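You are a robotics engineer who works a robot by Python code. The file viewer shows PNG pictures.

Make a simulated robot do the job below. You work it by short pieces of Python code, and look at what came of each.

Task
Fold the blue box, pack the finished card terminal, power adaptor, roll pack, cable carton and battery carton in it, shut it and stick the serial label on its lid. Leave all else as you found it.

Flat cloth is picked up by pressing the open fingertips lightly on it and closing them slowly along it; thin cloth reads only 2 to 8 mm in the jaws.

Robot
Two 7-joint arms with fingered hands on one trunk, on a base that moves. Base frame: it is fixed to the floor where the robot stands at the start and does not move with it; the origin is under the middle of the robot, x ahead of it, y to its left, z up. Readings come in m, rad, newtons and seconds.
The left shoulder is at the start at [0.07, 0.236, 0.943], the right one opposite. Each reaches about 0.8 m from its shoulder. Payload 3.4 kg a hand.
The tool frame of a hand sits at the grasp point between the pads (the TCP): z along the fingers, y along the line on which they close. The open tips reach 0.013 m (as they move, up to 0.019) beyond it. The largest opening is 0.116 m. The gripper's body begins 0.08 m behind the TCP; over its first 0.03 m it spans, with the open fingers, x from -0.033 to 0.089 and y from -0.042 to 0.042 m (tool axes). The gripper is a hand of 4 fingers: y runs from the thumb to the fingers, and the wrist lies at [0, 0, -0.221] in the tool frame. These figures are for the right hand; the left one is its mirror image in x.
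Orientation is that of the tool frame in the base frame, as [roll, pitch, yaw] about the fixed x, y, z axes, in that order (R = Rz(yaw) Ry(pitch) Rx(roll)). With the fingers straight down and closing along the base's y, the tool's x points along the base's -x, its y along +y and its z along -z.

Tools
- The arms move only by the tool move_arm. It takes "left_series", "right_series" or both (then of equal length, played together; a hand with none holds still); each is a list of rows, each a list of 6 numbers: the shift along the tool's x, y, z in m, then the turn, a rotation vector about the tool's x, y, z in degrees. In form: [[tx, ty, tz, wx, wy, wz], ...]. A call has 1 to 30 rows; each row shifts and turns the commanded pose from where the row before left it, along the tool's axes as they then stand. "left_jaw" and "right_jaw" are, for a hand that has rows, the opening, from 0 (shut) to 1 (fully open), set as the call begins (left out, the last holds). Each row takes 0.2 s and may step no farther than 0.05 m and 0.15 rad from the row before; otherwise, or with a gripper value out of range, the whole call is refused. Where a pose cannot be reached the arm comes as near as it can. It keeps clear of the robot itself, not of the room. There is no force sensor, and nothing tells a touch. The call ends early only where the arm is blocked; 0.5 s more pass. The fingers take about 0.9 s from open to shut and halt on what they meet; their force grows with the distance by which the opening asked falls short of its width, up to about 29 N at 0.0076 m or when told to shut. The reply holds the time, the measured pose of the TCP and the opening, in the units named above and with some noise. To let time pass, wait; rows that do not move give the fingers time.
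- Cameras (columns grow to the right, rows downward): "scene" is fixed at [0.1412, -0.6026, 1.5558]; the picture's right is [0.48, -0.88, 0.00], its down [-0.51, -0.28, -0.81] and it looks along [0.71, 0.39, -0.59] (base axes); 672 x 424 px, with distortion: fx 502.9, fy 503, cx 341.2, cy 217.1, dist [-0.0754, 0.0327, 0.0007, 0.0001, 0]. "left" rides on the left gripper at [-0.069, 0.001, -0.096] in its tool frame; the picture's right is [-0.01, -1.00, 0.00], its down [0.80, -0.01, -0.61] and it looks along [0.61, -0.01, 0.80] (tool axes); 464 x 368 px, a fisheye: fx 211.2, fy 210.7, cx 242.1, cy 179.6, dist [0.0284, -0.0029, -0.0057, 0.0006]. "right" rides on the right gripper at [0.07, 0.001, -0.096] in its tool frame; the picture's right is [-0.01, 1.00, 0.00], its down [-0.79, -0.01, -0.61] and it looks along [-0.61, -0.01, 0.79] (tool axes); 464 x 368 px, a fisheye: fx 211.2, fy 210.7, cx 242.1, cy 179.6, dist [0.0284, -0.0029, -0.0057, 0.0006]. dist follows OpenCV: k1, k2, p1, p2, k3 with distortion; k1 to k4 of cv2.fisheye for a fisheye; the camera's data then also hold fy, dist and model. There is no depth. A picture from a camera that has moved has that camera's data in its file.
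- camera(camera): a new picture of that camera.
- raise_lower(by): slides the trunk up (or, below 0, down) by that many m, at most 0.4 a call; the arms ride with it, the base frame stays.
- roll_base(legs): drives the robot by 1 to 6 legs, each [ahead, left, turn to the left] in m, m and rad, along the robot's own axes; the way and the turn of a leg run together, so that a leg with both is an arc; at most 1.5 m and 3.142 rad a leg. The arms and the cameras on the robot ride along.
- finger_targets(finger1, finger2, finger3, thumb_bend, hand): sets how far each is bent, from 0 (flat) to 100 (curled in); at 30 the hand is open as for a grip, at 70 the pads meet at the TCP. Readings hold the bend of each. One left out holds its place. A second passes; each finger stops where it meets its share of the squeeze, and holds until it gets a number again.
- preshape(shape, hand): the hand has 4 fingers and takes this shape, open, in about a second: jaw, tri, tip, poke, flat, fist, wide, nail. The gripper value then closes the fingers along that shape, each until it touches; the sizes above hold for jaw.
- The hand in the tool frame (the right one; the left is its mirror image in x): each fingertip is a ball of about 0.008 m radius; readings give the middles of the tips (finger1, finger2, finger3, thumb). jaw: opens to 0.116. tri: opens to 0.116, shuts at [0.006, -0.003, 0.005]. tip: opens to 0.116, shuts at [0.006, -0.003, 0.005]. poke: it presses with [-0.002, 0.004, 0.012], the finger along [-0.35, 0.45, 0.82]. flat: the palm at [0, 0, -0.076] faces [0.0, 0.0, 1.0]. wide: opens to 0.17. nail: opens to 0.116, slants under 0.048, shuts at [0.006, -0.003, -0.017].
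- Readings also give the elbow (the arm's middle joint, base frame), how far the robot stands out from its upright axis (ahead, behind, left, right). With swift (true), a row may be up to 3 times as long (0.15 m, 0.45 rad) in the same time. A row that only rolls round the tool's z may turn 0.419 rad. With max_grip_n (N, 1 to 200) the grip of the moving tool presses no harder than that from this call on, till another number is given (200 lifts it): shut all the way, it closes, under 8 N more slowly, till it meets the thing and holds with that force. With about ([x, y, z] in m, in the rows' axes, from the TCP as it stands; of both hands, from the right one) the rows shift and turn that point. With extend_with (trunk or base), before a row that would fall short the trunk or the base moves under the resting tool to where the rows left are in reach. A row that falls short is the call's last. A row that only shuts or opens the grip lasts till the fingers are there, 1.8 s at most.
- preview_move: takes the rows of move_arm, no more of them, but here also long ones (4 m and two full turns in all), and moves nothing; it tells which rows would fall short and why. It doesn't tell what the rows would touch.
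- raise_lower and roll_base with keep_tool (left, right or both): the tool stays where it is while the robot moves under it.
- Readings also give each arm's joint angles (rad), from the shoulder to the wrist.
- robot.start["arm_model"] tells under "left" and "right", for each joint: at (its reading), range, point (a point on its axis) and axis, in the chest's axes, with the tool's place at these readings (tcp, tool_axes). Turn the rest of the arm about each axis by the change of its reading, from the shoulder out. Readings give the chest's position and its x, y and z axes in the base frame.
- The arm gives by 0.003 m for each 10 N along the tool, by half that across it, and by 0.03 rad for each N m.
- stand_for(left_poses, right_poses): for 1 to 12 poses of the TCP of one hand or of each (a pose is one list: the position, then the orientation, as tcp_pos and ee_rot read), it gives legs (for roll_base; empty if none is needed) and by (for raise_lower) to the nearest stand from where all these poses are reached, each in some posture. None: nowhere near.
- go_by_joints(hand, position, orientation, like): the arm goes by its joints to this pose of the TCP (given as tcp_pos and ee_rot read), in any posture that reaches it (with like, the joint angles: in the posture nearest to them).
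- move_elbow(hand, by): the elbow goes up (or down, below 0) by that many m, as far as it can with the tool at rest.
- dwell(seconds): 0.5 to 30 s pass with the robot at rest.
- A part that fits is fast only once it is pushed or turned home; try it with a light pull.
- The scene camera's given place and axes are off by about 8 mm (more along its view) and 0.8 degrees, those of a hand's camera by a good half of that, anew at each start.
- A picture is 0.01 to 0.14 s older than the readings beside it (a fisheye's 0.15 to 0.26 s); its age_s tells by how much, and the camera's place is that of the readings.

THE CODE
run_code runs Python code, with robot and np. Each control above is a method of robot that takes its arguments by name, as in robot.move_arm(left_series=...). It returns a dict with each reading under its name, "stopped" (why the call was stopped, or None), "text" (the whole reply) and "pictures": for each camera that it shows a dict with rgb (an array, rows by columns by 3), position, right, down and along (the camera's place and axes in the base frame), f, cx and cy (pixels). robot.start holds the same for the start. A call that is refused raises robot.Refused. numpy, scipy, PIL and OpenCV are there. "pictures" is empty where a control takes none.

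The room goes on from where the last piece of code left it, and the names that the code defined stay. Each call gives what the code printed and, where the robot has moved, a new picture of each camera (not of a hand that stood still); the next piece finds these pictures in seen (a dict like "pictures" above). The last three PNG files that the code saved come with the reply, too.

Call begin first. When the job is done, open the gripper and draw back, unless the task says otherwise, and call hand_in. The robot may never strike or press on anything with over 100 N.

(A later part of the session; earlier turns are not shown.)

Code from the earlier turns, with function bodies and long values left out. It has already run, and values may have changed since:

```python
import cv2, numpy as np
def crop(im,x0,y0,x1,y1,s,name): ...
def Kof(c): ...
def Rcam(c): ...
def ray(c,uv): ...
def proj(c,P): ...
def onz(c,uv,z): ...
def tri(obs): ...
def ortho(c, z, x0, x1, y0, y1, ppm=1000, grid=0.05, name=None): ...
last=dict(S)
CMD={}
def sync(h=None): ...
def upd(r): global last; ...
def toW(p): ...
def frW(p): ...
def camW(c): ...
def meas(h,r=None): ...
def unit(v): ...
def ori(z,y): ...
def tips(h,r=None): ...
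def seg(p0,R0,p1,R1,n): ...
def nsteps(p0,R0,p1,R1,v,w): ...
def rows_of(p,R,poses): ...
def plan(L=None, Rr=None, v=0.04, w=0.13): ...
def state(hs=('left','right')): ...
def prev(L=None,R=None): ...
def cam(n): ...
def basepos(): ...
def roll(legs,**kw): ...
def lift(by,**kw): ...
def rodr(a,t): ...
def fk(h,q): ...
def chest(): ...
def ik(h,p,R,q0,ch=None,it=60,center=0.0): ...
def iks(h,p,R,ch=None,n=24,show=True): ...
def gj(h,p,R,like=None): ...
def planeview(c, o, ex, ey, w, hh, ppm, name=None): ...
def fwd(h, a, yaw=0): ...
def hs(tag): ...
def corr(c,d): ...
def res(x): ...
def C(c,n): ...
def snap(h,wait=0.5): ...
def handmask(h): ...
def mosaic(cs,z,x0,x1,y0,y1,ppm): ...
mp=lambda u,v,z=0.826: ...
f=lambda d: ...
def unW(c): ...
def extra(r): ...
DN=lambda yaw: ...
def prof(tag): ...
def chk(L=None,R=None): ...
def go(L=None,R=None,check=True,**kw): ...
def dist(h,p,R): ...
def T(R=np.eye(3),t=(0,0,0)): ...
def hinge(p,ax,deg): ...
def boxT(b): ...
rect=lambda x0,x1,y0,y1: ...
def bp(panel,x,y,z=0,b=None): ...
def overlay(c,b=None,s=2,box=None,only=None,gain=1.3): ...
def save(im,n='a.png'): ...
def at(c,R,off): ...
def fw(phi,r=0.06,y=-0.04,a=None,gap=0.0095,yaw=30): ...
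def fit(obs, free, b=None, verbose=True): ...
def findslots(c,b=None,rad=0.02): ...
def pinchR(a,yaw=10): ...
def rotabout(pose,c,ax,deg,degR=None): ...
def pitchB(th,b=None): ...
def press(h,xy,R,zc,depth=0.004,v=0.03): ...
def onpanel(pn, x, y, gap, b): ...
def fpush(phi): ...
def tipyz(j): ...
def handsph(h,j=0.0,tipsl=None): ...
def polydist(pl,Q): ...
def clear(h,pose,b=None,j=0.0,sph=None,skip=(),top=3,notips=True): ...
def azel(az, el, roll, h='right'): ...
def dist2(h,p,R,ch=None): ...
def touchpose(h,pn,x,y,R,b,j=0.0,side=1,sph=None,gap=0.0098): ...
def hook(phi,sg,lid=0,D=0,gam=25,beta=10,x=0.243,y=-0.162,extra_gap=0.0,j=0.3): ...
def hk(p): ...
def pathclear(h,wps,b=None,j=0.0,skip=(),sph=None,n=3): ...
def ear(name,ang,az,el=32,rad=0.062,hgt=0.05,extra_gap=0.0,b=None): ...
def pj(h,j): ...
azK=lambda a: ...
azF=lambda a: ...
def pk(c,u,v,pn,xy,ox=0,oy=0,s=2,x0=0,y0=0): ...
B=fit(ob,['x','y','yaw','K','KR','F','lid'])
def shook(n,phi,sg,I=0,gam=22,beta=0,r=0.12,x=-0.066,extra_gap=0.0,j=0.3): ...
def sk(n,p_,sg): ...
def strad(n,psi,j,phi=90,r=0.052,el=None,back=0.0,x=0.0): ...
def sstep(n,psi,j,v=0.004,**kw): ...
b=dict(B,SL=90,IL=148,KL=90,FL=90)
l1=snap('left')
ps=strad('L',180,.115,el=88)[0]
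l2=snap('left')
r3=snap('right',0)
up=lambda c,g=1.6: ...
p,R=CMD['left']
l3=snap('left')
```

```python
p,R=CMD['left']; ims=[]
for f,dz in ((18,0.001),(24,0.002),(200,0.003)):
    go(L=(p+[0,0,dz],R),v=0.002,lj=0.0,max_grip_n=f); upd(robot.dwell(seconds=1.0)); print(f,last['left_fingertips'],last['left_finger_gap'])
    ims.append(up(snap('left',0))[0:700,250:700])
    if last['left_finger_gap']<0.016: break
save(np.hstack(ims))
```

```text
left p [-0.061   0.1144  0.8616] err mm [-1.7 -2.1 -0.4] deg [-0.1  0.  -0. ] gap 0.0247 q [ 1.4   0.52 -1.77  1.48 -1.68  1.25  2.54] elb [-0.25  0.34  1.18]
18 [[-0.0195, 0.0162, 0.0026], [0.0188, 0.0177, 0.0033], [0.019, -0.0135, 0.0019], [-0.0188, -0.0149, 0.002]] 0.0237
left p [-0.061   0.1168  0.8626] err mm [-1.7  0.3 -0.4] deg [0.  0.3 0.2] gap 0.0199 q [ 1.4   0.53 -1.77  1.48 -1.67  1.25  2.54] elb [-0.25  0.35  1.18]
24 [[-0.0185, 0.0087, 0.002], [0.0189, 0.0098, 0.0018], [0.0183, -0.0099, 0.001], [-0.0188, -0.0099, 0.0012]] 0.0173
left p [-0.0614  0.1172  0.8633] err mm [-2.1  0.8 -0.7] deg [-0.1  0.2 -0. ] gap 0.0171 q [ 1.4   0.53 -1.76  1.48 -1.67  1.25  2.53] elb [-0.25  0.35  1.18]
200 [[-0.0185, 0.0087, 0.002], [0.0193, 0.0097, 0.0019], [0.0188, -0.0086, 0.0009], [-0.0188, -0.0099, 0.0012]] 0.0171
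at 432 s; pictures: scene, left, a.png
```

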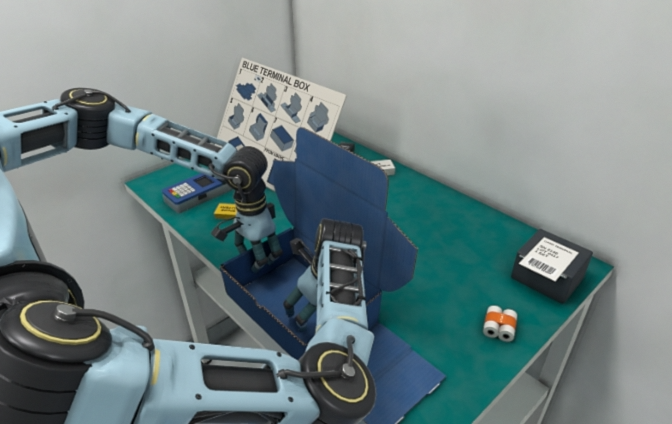

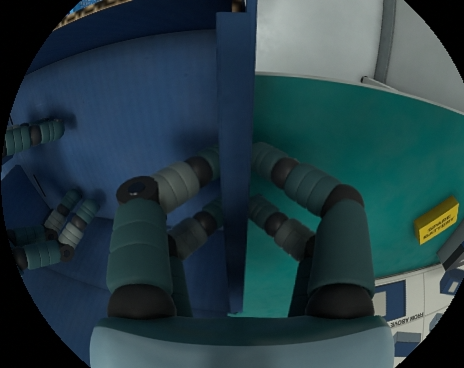

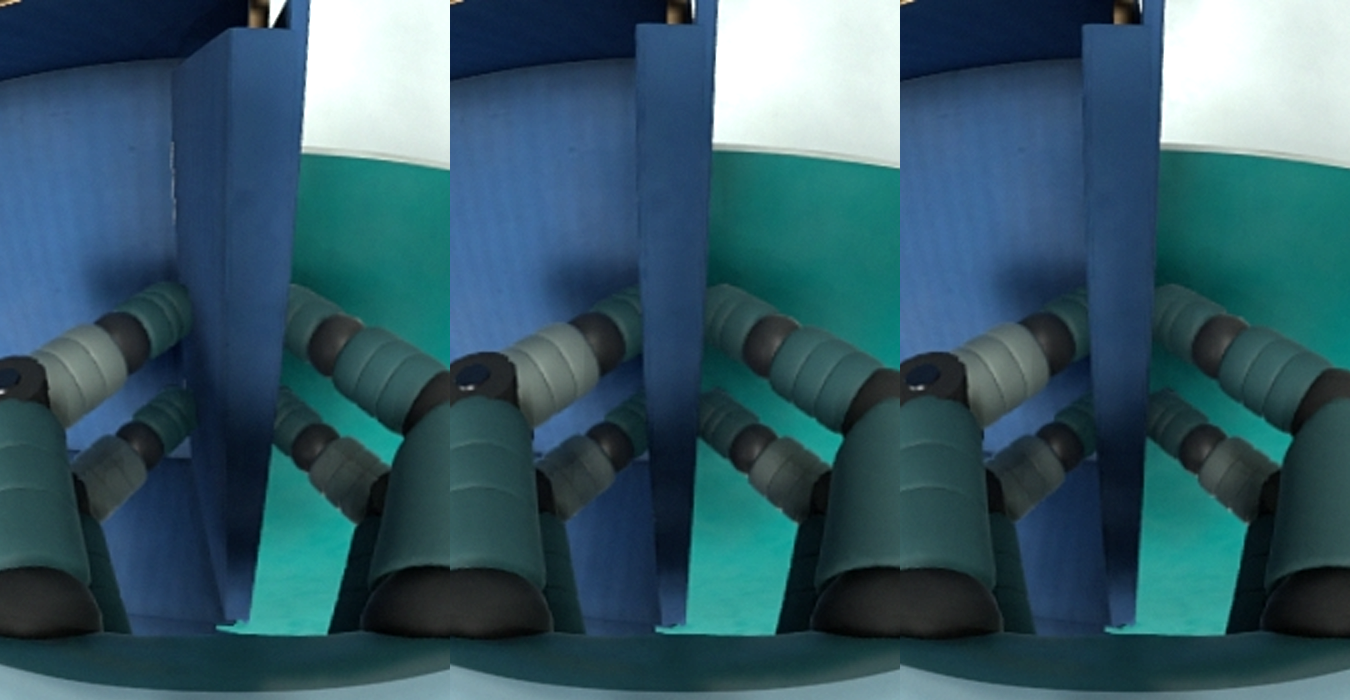

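```python
p,R=CMD['right']
wp=[(p+[0,0,0.03],None),(np.array([-0.06,-0.04,0.925]),azel(90,55,0)),(np.array([-0.06,-0.02,0.915]),azel(90,35,0))]
print(pathclear('right',wp,dict(B,SL=90,IL=180,KL=90,FL=90),j=0.7))
go(R=wp,v=0.02,rj=0.7)
r1=snap('right'); b=dict(B,SL=90,IL=180,KL=90,FL=90,F=89,K=89)
save(np.hstack([up(r1,2),overlay(r1,b,gain=2)]))
M=boxT(b)['base']
save(np.clip(planeview(r1,bp('base',-0.095,0.16),M[:3,0],-M[:3,1],0.19,0.09,5000)*2.0,0,255).astype(np.uint8),'b.png')
```

```text
[(4.6, 'base', 'tip', 0.0), (8.5, 'table', 'tip', 0.0), (19.5, 'K', 'prox', 0.0)]
right p [-0.0596 -0.0194  0.9164] err mm [0.4 0.6 1.4] deg [ 0.1 -0.1  0.3] gap 0.0808 q [ 0.7   0.56 -0.87  1.47  1.7  -1.1   0.42] elb [-0.32 -0.36  1.05]
at 435 s; pictures: scene, right, a.png, b.png
```

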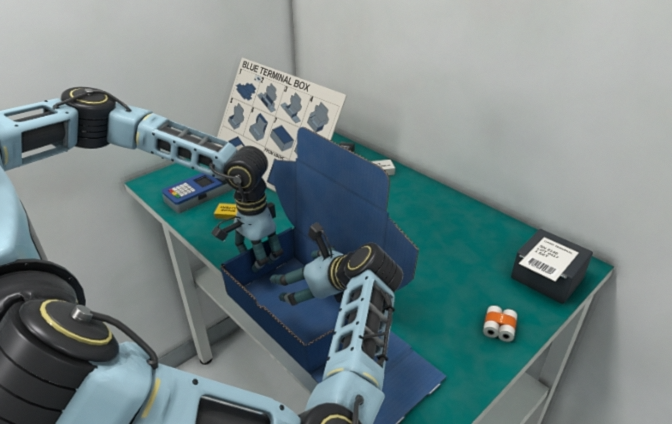

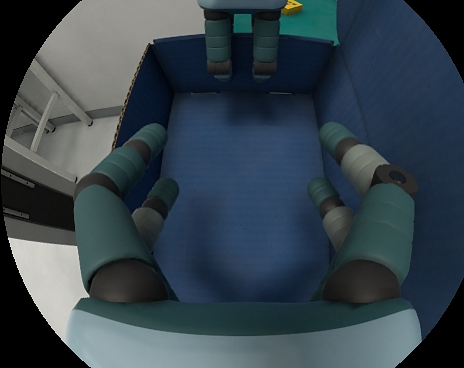

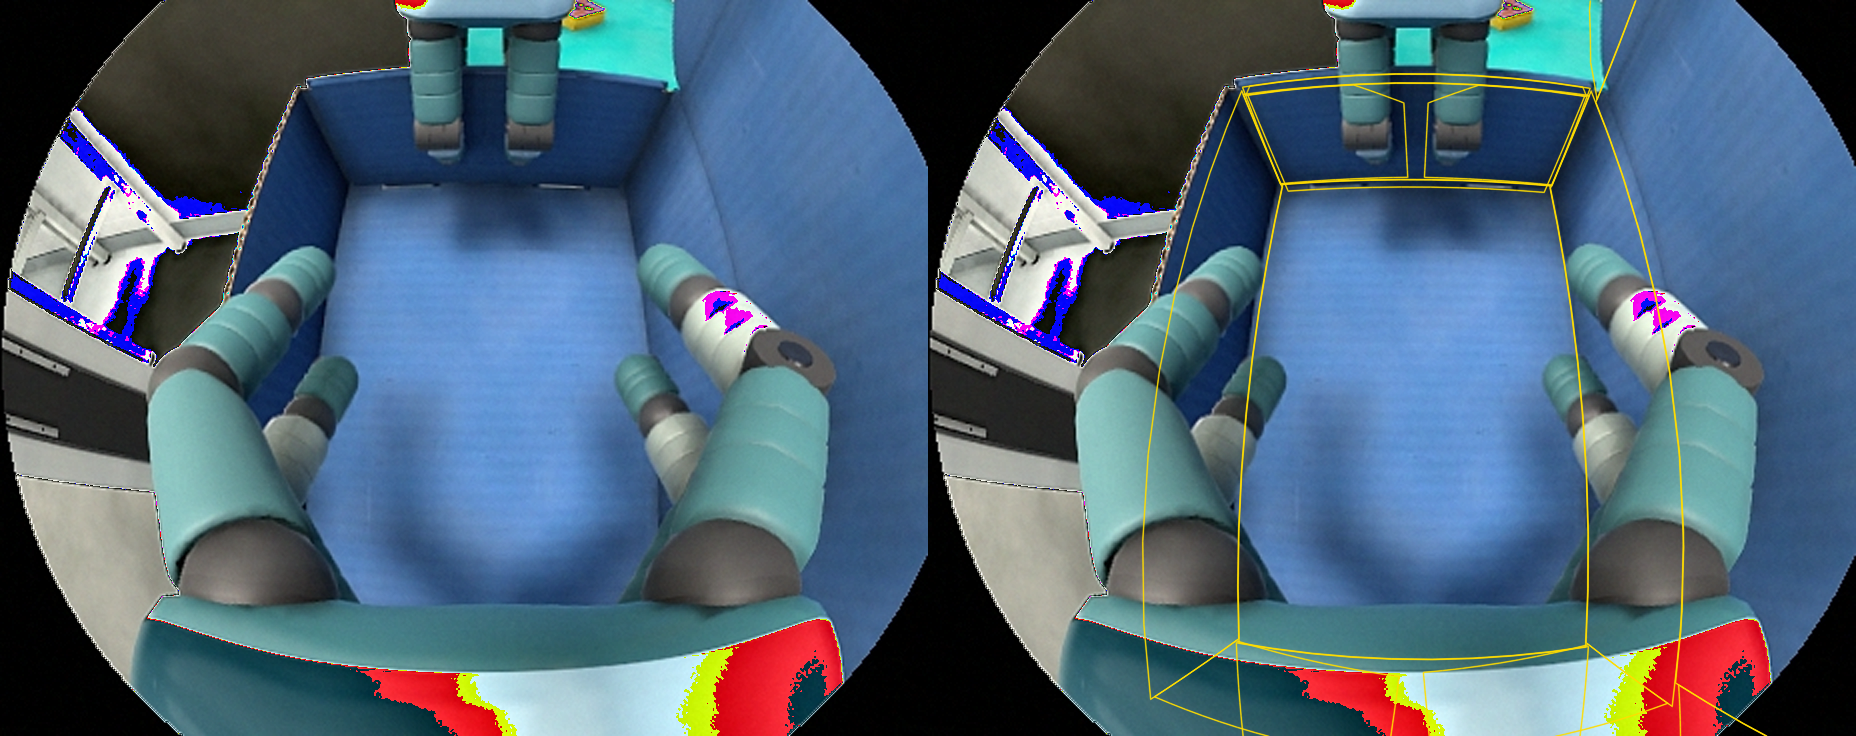

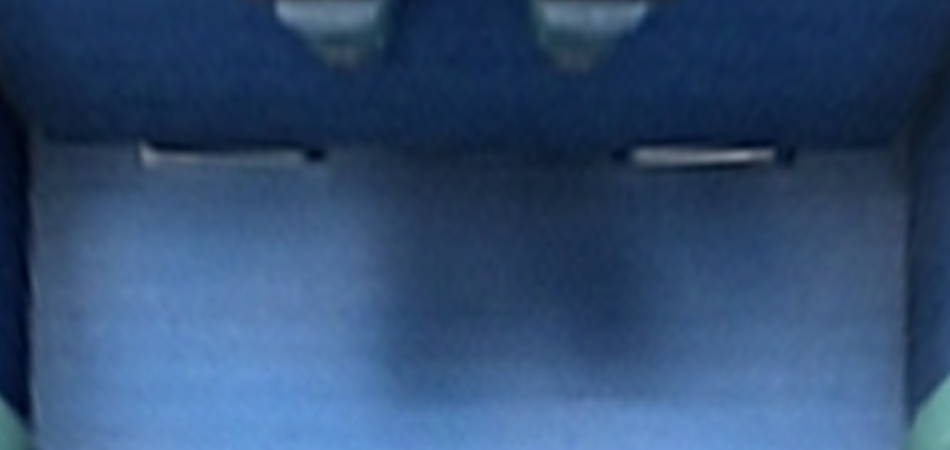

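```python
up=lambda c,g=1.6:np.clip(cv2.resize(c['rgb'],None,fx=2,fy=2,interpolation=cv2.INTER_CUBIC).astype(float)*g,0,255).astype(np.uint8)
p,R=CMD['left']
go(L=(p+[0,0,-0.004],R),v=0.002)
go(L=(p+[0,0,-0.002],R),v=0.002,lj=0.2); go(L=(None,None),lj=0.45,quiet=True); 
r1=snap('right',1.5); l1=snap('left',0)
save(np.hstack([up(l1),up(r1)]))
save(np.clip(planeview(r1,bp('base',-0.095,0.16),M[:3,0],-M[:3,1],0.19,0.09,5000)*2.0,0,255).astype(np.uint8),'b.png')
```

```text
left p [-0.0595  0.1165  0.862 ] err mm [-0.2 -0.   2. ] deg [-0.2  0.2  0.1] gap 0.0169 q [ 1.4   0.53 -1.77  1.47 -1.68  1.25  2.53] elb [-0.25  0.35  1.18]
left p [-0.0607  0.1159  0.8622] err mm [-1.4 -0.6  0.2] deg [-0.   0.2  0.1] gap 0.0211 q [ 1.4   0.53 -1.77  1.48 -1.68  1.25  2.54] elb [-0.25  0.35  1.18]
at 440 s; pictures: scene, left, a.png, b.png
```

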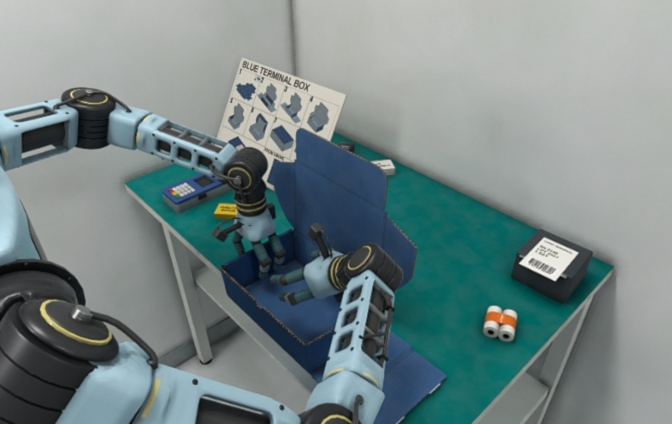

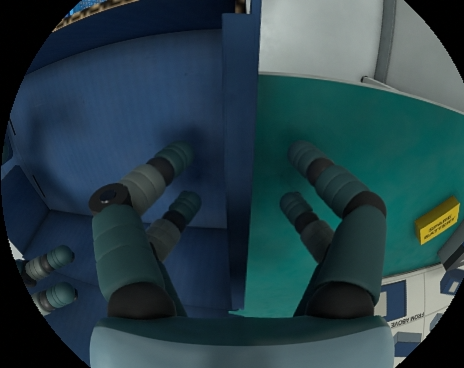

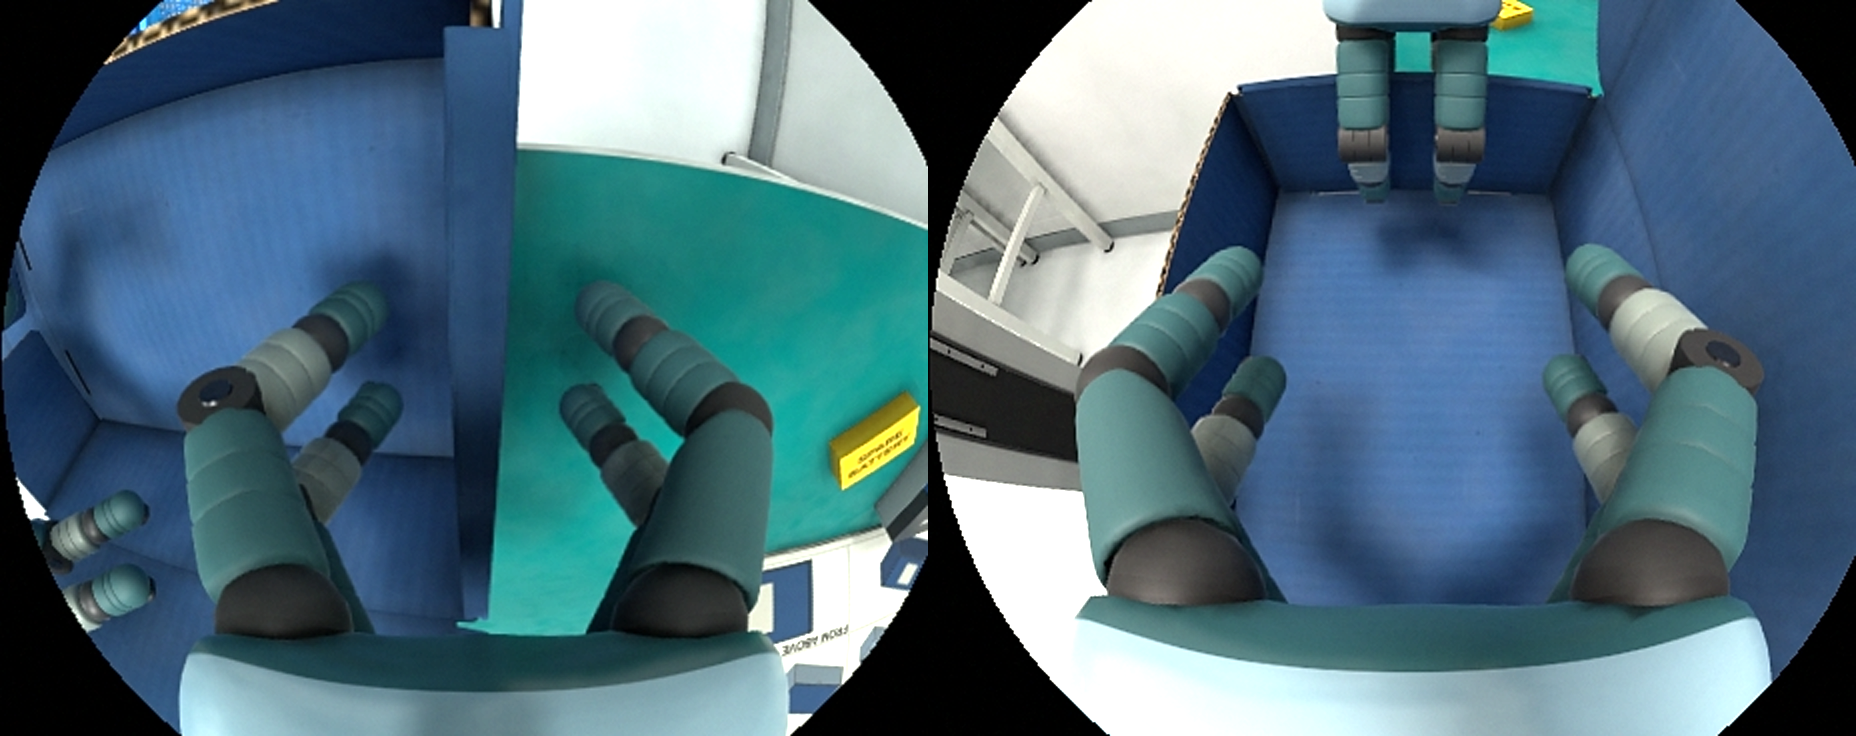

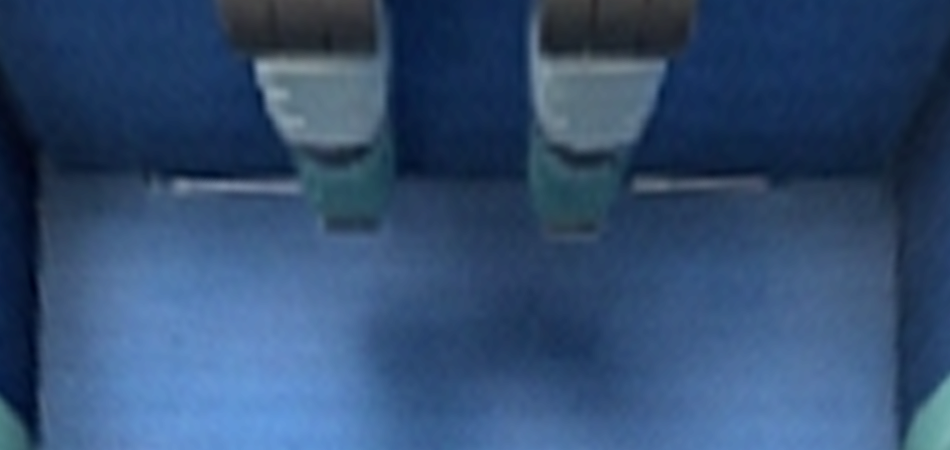

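```python
B.update(SL=90,IL=180,KL=90,FL=90,F=89,K=89,lid=0)
go(R=[(np.array([-0.06,-0.1,0.96]),azel(90,45,0)),(np.array([-0.07,-0.2,0.95]),azel(80,45,0))],v=0.03)
p,R=CMD['left']; Rlh=ori([0,0,-1],[0,-1,0])
go(L=[(p+[0,0,0.075],None),(np.array([-0.056,0.033,0.935]),Rlh)],v=0.025,lj=0.25)
l1=snap('left'); r1=snap('right',0)
ob=findslots(l1)+findslots(r1); print([(o[0]['h'],o[3]) for o in ob])
save(np.hstack([overlay(l1),overlay(r1)]))
```

```text
right p [-0.0696 -0.201   0.9502] err mm [ 0.4 -1.   0.2] deg [ 0.2 -0.1  0.3] gap 0.0808 q [ 0.62  1.04 -0.71  1.7   1.82 -1.16  0.49] elb [-0.38 -0.46  1.11]
left p [-0.0567  0.0327  0.9353] err mm [-0.7 -0.3  0.3] deg [ 0.1 -0.1  0. ] gap 0.0303 q [ 1.51  0.29 -1.69  1.38 -1.61  1.43  2.67] elb [-0.22  0.29  1.2 ]
[('left', (0.0457, -0.1266)), ('left', (-0.0457, -0.1266))]
at 445 s; pictures: scene, right, left, a.png
```

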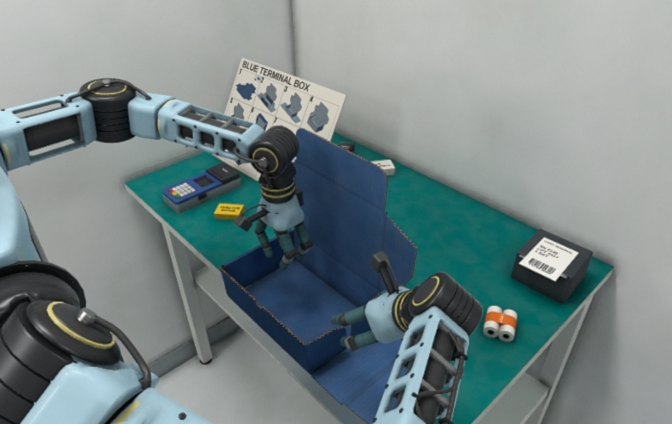

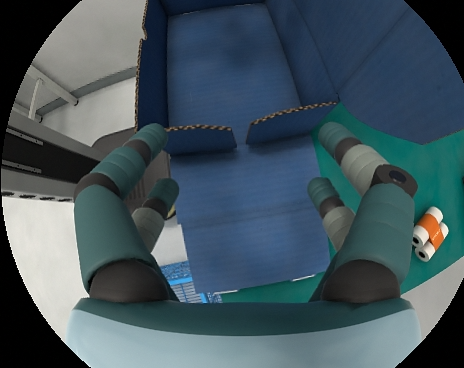

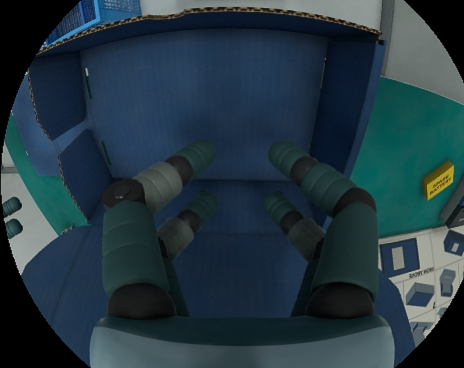

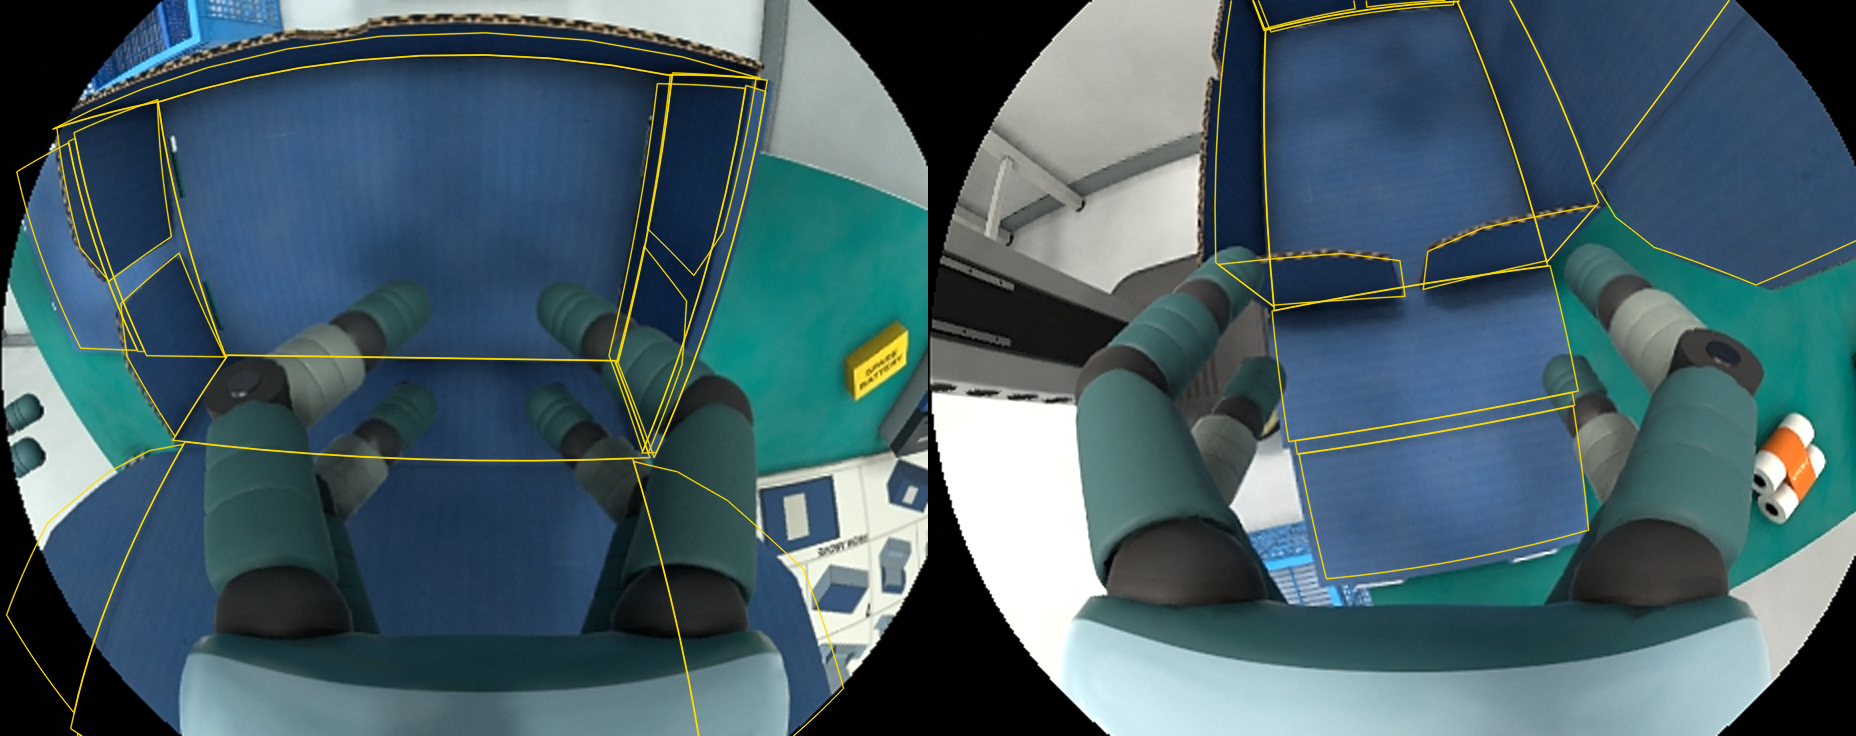

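```python
B.update(F=86,yaw=-0.6,x=-0.0605)
press('left',(-0.056,0.033),Rlh,0.8385,depth=0.006)
print(clear('left',CMD['left'],j=0.25,skip=('base','table'),top=4))
pj('right',0.3)
sg=-1
for sg in (1,-1):
    s0=shook('R',-5,sg,beta=20,x=-0.10)[0]
    wp=[(np.array([-0.12,-0.27,0.9]),azel(45,45,0)),(s0[0]+[-0.015,0,0.04],s0[1]),s0]
    print(sg,s0[1][:,0].round(2),chk(R=wp+[sk('R',p_,sg)[0] for p_ in (-4,10,30,50,70,85,99)]),pathclear('right',wp,j=0.3))
```

```text
left p [-0.0569  0.0319  0.8362] err mm [-0.9 -1.1  3.7] deg [0.1 0.1 0.1] gap 0.0302 q [ 1.34  0.22 -1.77  1.21 -1.71  1.26  2.61] elb [-0.23  0.26  1.15]
[(10.4, 'base', 'dist'), (14.3, 'table', 'dist'), (17.8, 'F', 'cam'), (21.9, 'lid', 'block')]
1 [-0.33  0.94  0.08] [] [(10.2, 'IR', 'tip', 0.91), (20.9, 'GR', 'tip', 0.97), (23.5, 'SR', 'tip', 0.94)]
-1 [ 0.33 -0.94 -0.08] ["right hand would fall short: row 16 (row 16: the arm would meet the robot's body; short by 0.02 m and 0.175 rad; another posture of the arm reaches the last pose; with extend_with the robot looks for a place from which the rows are in reach)"] [(10.2, 'IR', 'tip', 0.93), (20.9, 'GR', 'tip', 0.97), (23.5, 'SR', 'tip', 0.95)]
at 449 s; pictures: scene, right, left
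```

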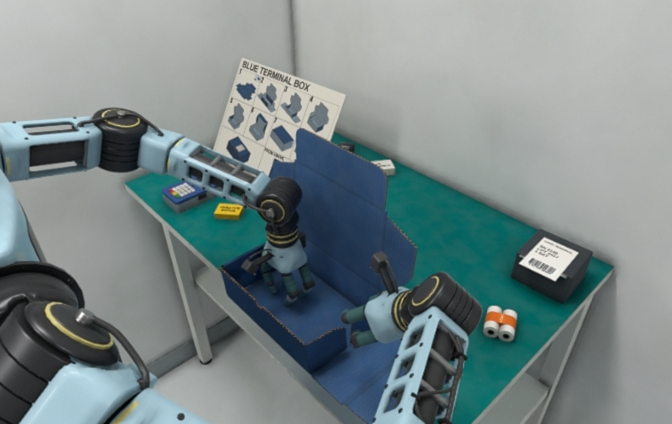

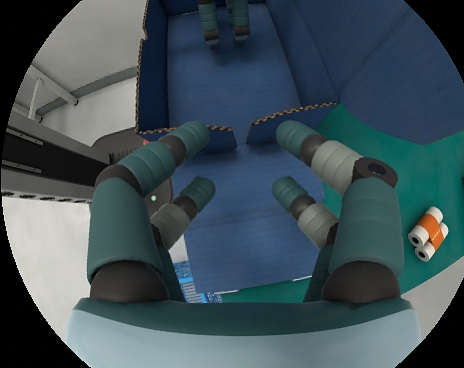

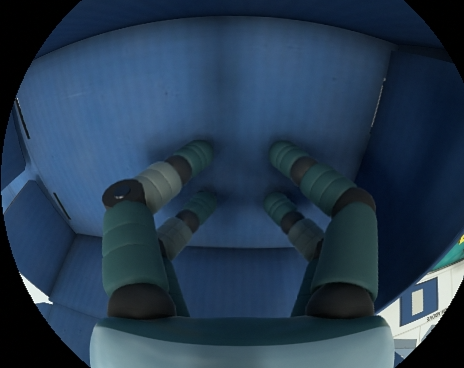

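```python
sg=1
s0=shook('R',-5,sg,beta=20,x=-0.10)[0]
wp=[(np.array([-0.12,-0.27,0.9]),azel(45,45,0)),(s0[0]+[-0.015,0,0.04],s0[1]),s0]
go(R=wp,v=0.025)
r0_=snap('right')
for p_ in (-4,30,60,85,99): print(p_,clear('right',sk('R',p_,sg)[0],dict(B,SR=min(max(p_-5,0),90),IR=10 if p_>0 else 0),j=0.3,skip=('IR',),top=4))
save(overlay(r0_))
```

```text
right p [-0.1583 -0.2631  0.826 ] err mm [ 0.1 -0.4 -0.9] deg [ 0.2 -0.2  0.2] gap 0.0346 q [ 0.05  1.33 -1.17  1.99 -1.43 -0.67  2.5 ] elb [-0.48 -0.5   1.13]
-4 [(8.8, 'table', 'tip'), (11.9, 'IR', 'dist'), (12.4, 'GR', 'tip'), (18.1, 'SR', 'tip')]
30 [(-3.4, 'IR', 'dist'), (5.6, 'GR', 'tip'), (13.5, 'SR', 'tip'), (37.6, 'table', 'tip')]
60 [(-3.5, 'IR', 'dist'), (5.3, 'GR', 'tip'), (13.2, 'SR', 'tip'), (17.8, 'FR', 'tip')]
85 [(-3.5, 'IR', 'dist'), (5.3, 'GR', 'tip'), (13.2, 'SR', 'tip'), (19.0, 'FR', 'tip')]
99 [(-10.2, 'IR', 'dist'), (6.1, 'GR', 'tip'), (7.2, 'F', 'prox'), (13.9, 'SR', 'tip')]
at 454 s; pictures: scene, right, a.png
```

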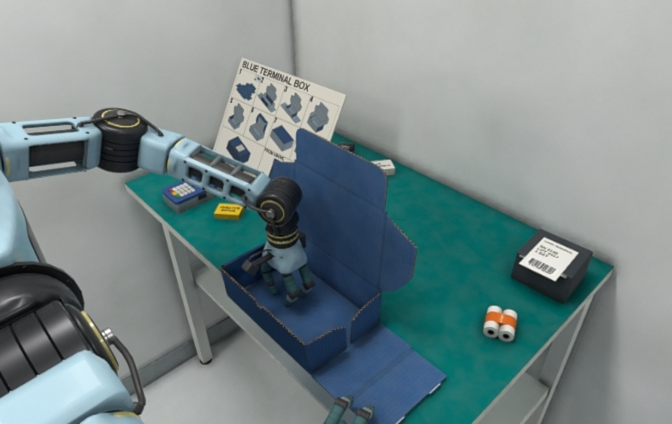

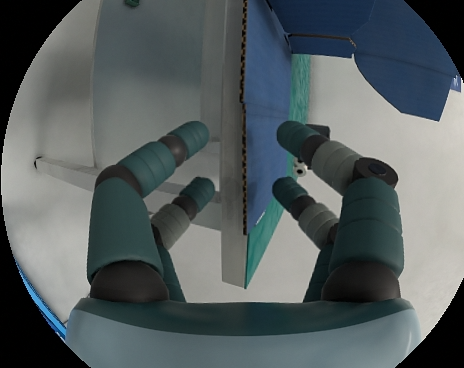

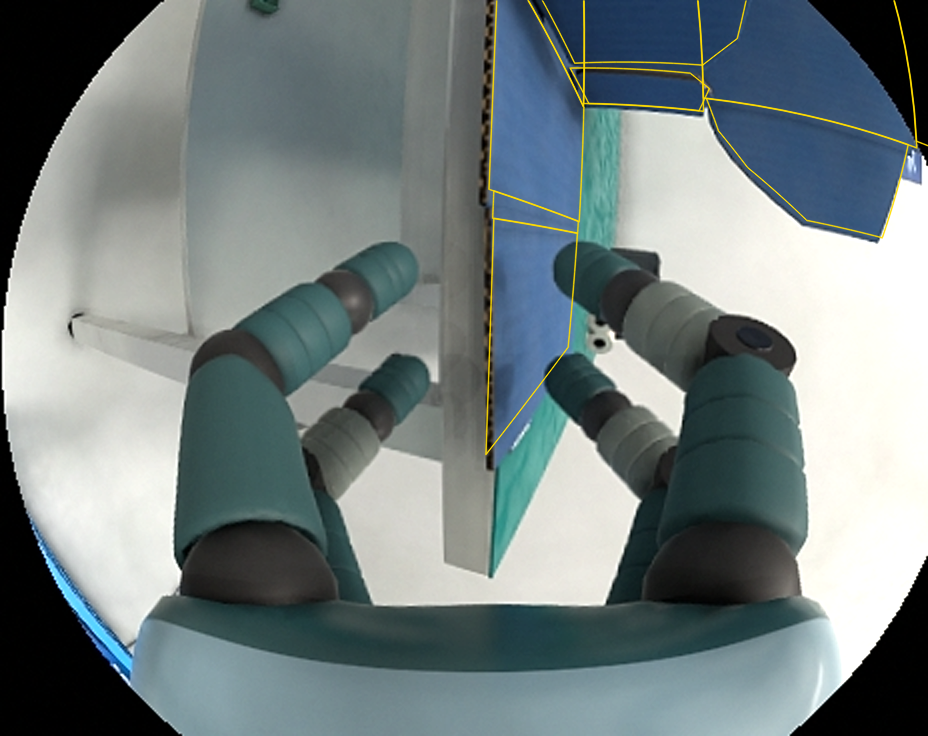

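```python
B['y']=-0.0135
go(R=shook('R',-4,sg,beta=20,x=-0.071)[0],v=0.01,quiet=True)
go(R=[sk('R',p_,sg)[0] for p_ in (2,8,14,20,30,40,50,60,70,78,86,93,99)],v=0.011)
s1=snap('scene',1.0); l1=snap('left',0)
go(R=[sk('R',p_,sg)[0] for p_ in (90,80,70,60,52)],v=0.012,quiet=True)
p,R=CMD['right']; go(R=(p+[-0.068,0,-0.005],None),v=0.015)
s2=snap('scene'); l2=snap('left',0)
b=dict(B,SR=90,IR=25,KR=90,FR=90); B.update(SR=59,IR=5)
save(np.vstack([np.hstack([overlay(l1,b),overlay(s1,b,4,(210,220,442,404))]),np.hstack([overlay(l2),overlay(s2,B,4,(210,220,442,404))])]))
```

```text
right p [-0.109  -0.1143  0.939 ] err mm [-0.4 -1.4  1.6] deg [-0.  -0.2 -0.1] gap 0.038 q [ 0.5   0.41 -1.44  1.93 -0.84 -1.87 -0.21] elb [-0.36 -0.32  1.  ]
right p [-0.1777 -0.2075  0.9213] err mm [-0.1 -0.1  1.2] deg [ 0.2 -0.2  0.1] gap 0.0351 q [ 0.04  1.03 -1.1   2.46 -0.7  -1.43  0.59] elb [-0.47 -0.46  1.07]
at 467 s; pictures: scene, right, a.png
```

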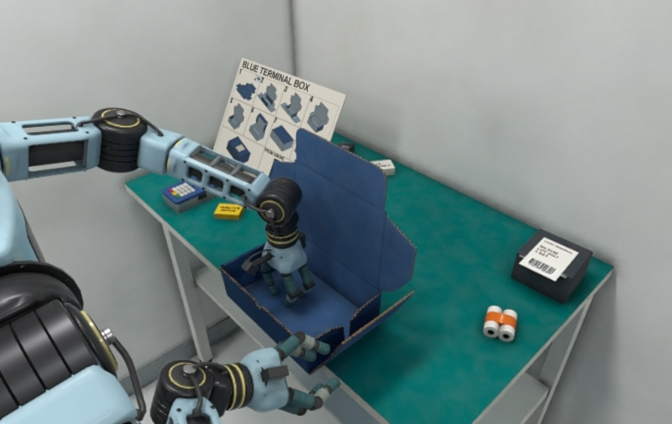

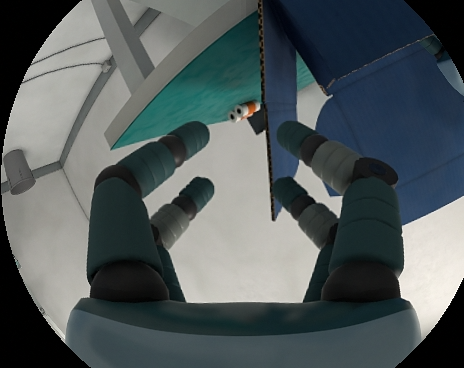

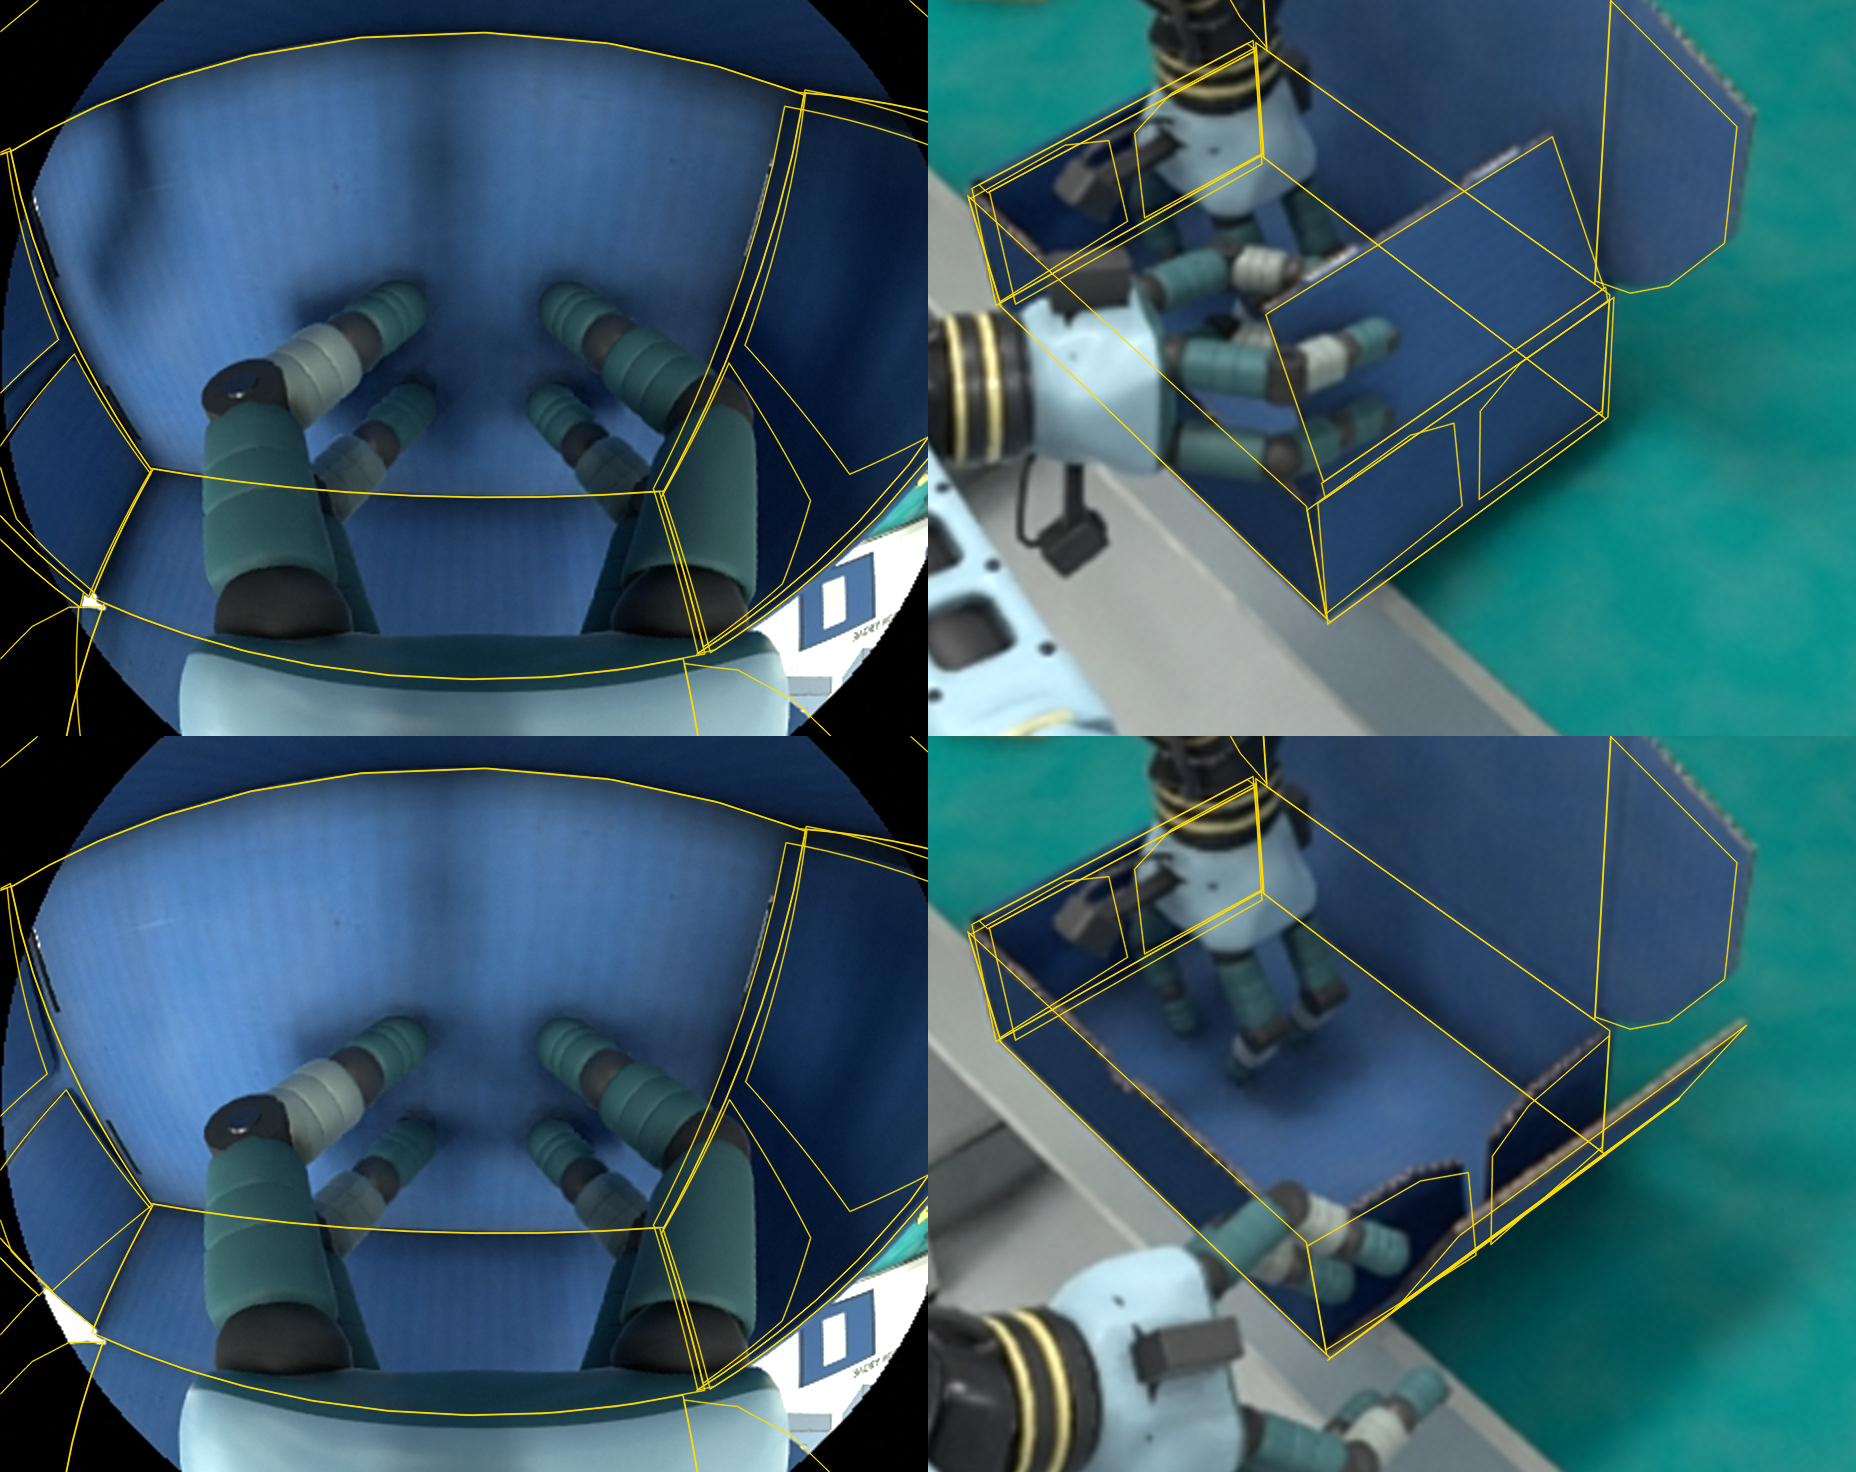

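```python
pj('right',0.55)
s0=strad('R',5,.55,phi=59,el=25,back=0.012)[0]
seq=[dict(psi=8,j=.55,phi=62,el=25),dict(psi=15,j=.55,phi=72,el=25),dict(psi=22,j=.55,phi=82,el=25),dict(psi=32,j=.55),dict(psi=45,j=.55),dict(psi=60,j=.55),dict(psi=75,j=.55),dict(psi=90,j=.55)]
cands=[]
for ro in (-90,-60):
  for az2,el2 in ((30,35),(50,20),(40,45)):
    wp=[(CMD['right'][0]+[-0.006,0,-0.012],None),(np.array([-0.18,-0.30,0.9]),azel(5,20,ro)),(np.array([-0.09,-0.31,0.91]),azel(az2,el2,ro)),(s0[0]+[0,-0.03,0.008],s0[1]),s0]
    c=pathclear('right',wp,j=.55,n=3); k=chk(R=wp+[strad('R',**a)[0] for a in seq]+[strad('R',180,.115,el=88)[0]]); print(ro,az2,el2,c,[a[:90] for a in k])
    if not k: cands.append((c[0][0],wp))
```

```text
-90 30 35 [(7.1, 'IR', 'tip', 0.07), (20.6, 'F', 'tip', 0.02), (21.4, 'GR', 'tip', 0.07)] []
-90 50 20 [(7.1, 'IR', 'tip', 0.08), (20.6, 'F', 'tip', 0.03), (21.4, 'GR', 'tip', 0.08)] []
-90 40 45 [(7.1, 'IR', 'tip', 0.07), (20.6, 'F', 'tip', 0.03), (21.4, 'GR', 'tip', 0.07)] []
-60 30 35 [(6.6, 'IR', 'tip', 0.08), (20.6, 'F', 'tip', 0.02), (21.6, 'FR', 'tip', 0.02)] []
-60 50 20 [(6.6, 'IR', 'tip', 0.09), (20.6, 'F', 'tip', 0.02), (21.6, 'FR', 'tip', 0.02)] []
-60 40 45 [(6.6, 'IR', 'tip', 0.08), (20.6, 'F', 'tip', 0.02), (21.6, 'FR', 'tip', 0.02)] []
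at 468 s; pictures: scene, right
```

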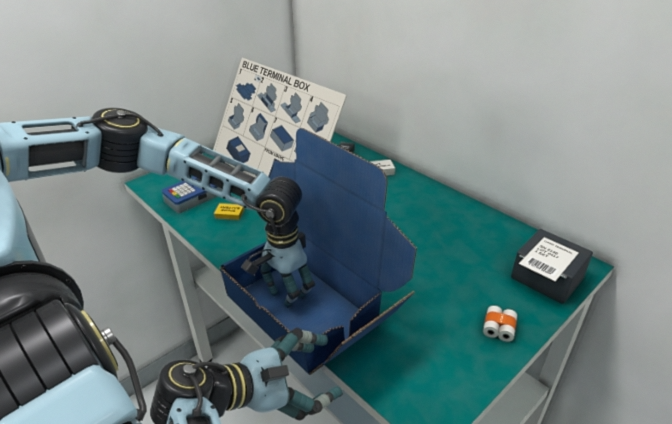

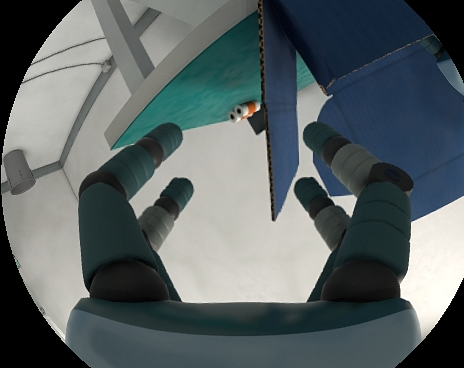

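```python
go(R=cands[0][1],v=0.025)
go(R=[strad('R',**a)[0] for a in seq],v=0.008,w=0.08)
r1=snap('right'); s1=snap('scene',0); l1=snap('left',0)
b=dict(B,SR=90,IR=90,KR=90,FR=90)
save(np.hstack([overlay(r1,b),overlay(l1,b)])); state()
```

```text
right p [-0.0626 -0.2534  0.9022] err mm [0.5 1.  1.2] deg [ 0.2 -0.1  0.1] gap 0.0634 q [ 0.63  0.84 -0.72  1.04 -0.94  1.47  1.36] elb [-0.36 -0.43  1.08]
right p [-0.0618 -0.1259  0.9026] err mm [-0.2 -1.   1.8] deg [ 0.4 -0.1 -0.2] gap 0.0637 q [ 0.91  0.79 -1.07  1.58 -1.58  1.22  2.19] elb [-0.32 -0.41  1.1 ]
left p [-0.0571  0.0314  0.8363] err mm [-1.1 -1.6  3.8] deg [-0.1 -0.1 -0. ] gap 0.0306 q [ 1.34  0.22 -1.78  1.22 -1.7   1.25  2.61] elb [-0.23  0.27  1.16]
right p [-0.0618 -0.1259  0.9025] err mm [-0.2 -1.   1.7] deg [ 0.4 -0.1 -0.2] gap 0.0637 q [ 0.91  0.79 -1.07  1.58 -1.58  1.22  2.19] elb [-0.32 -0.41  1.1 ]
at 479 s; pictures: scene, right, a.png
```

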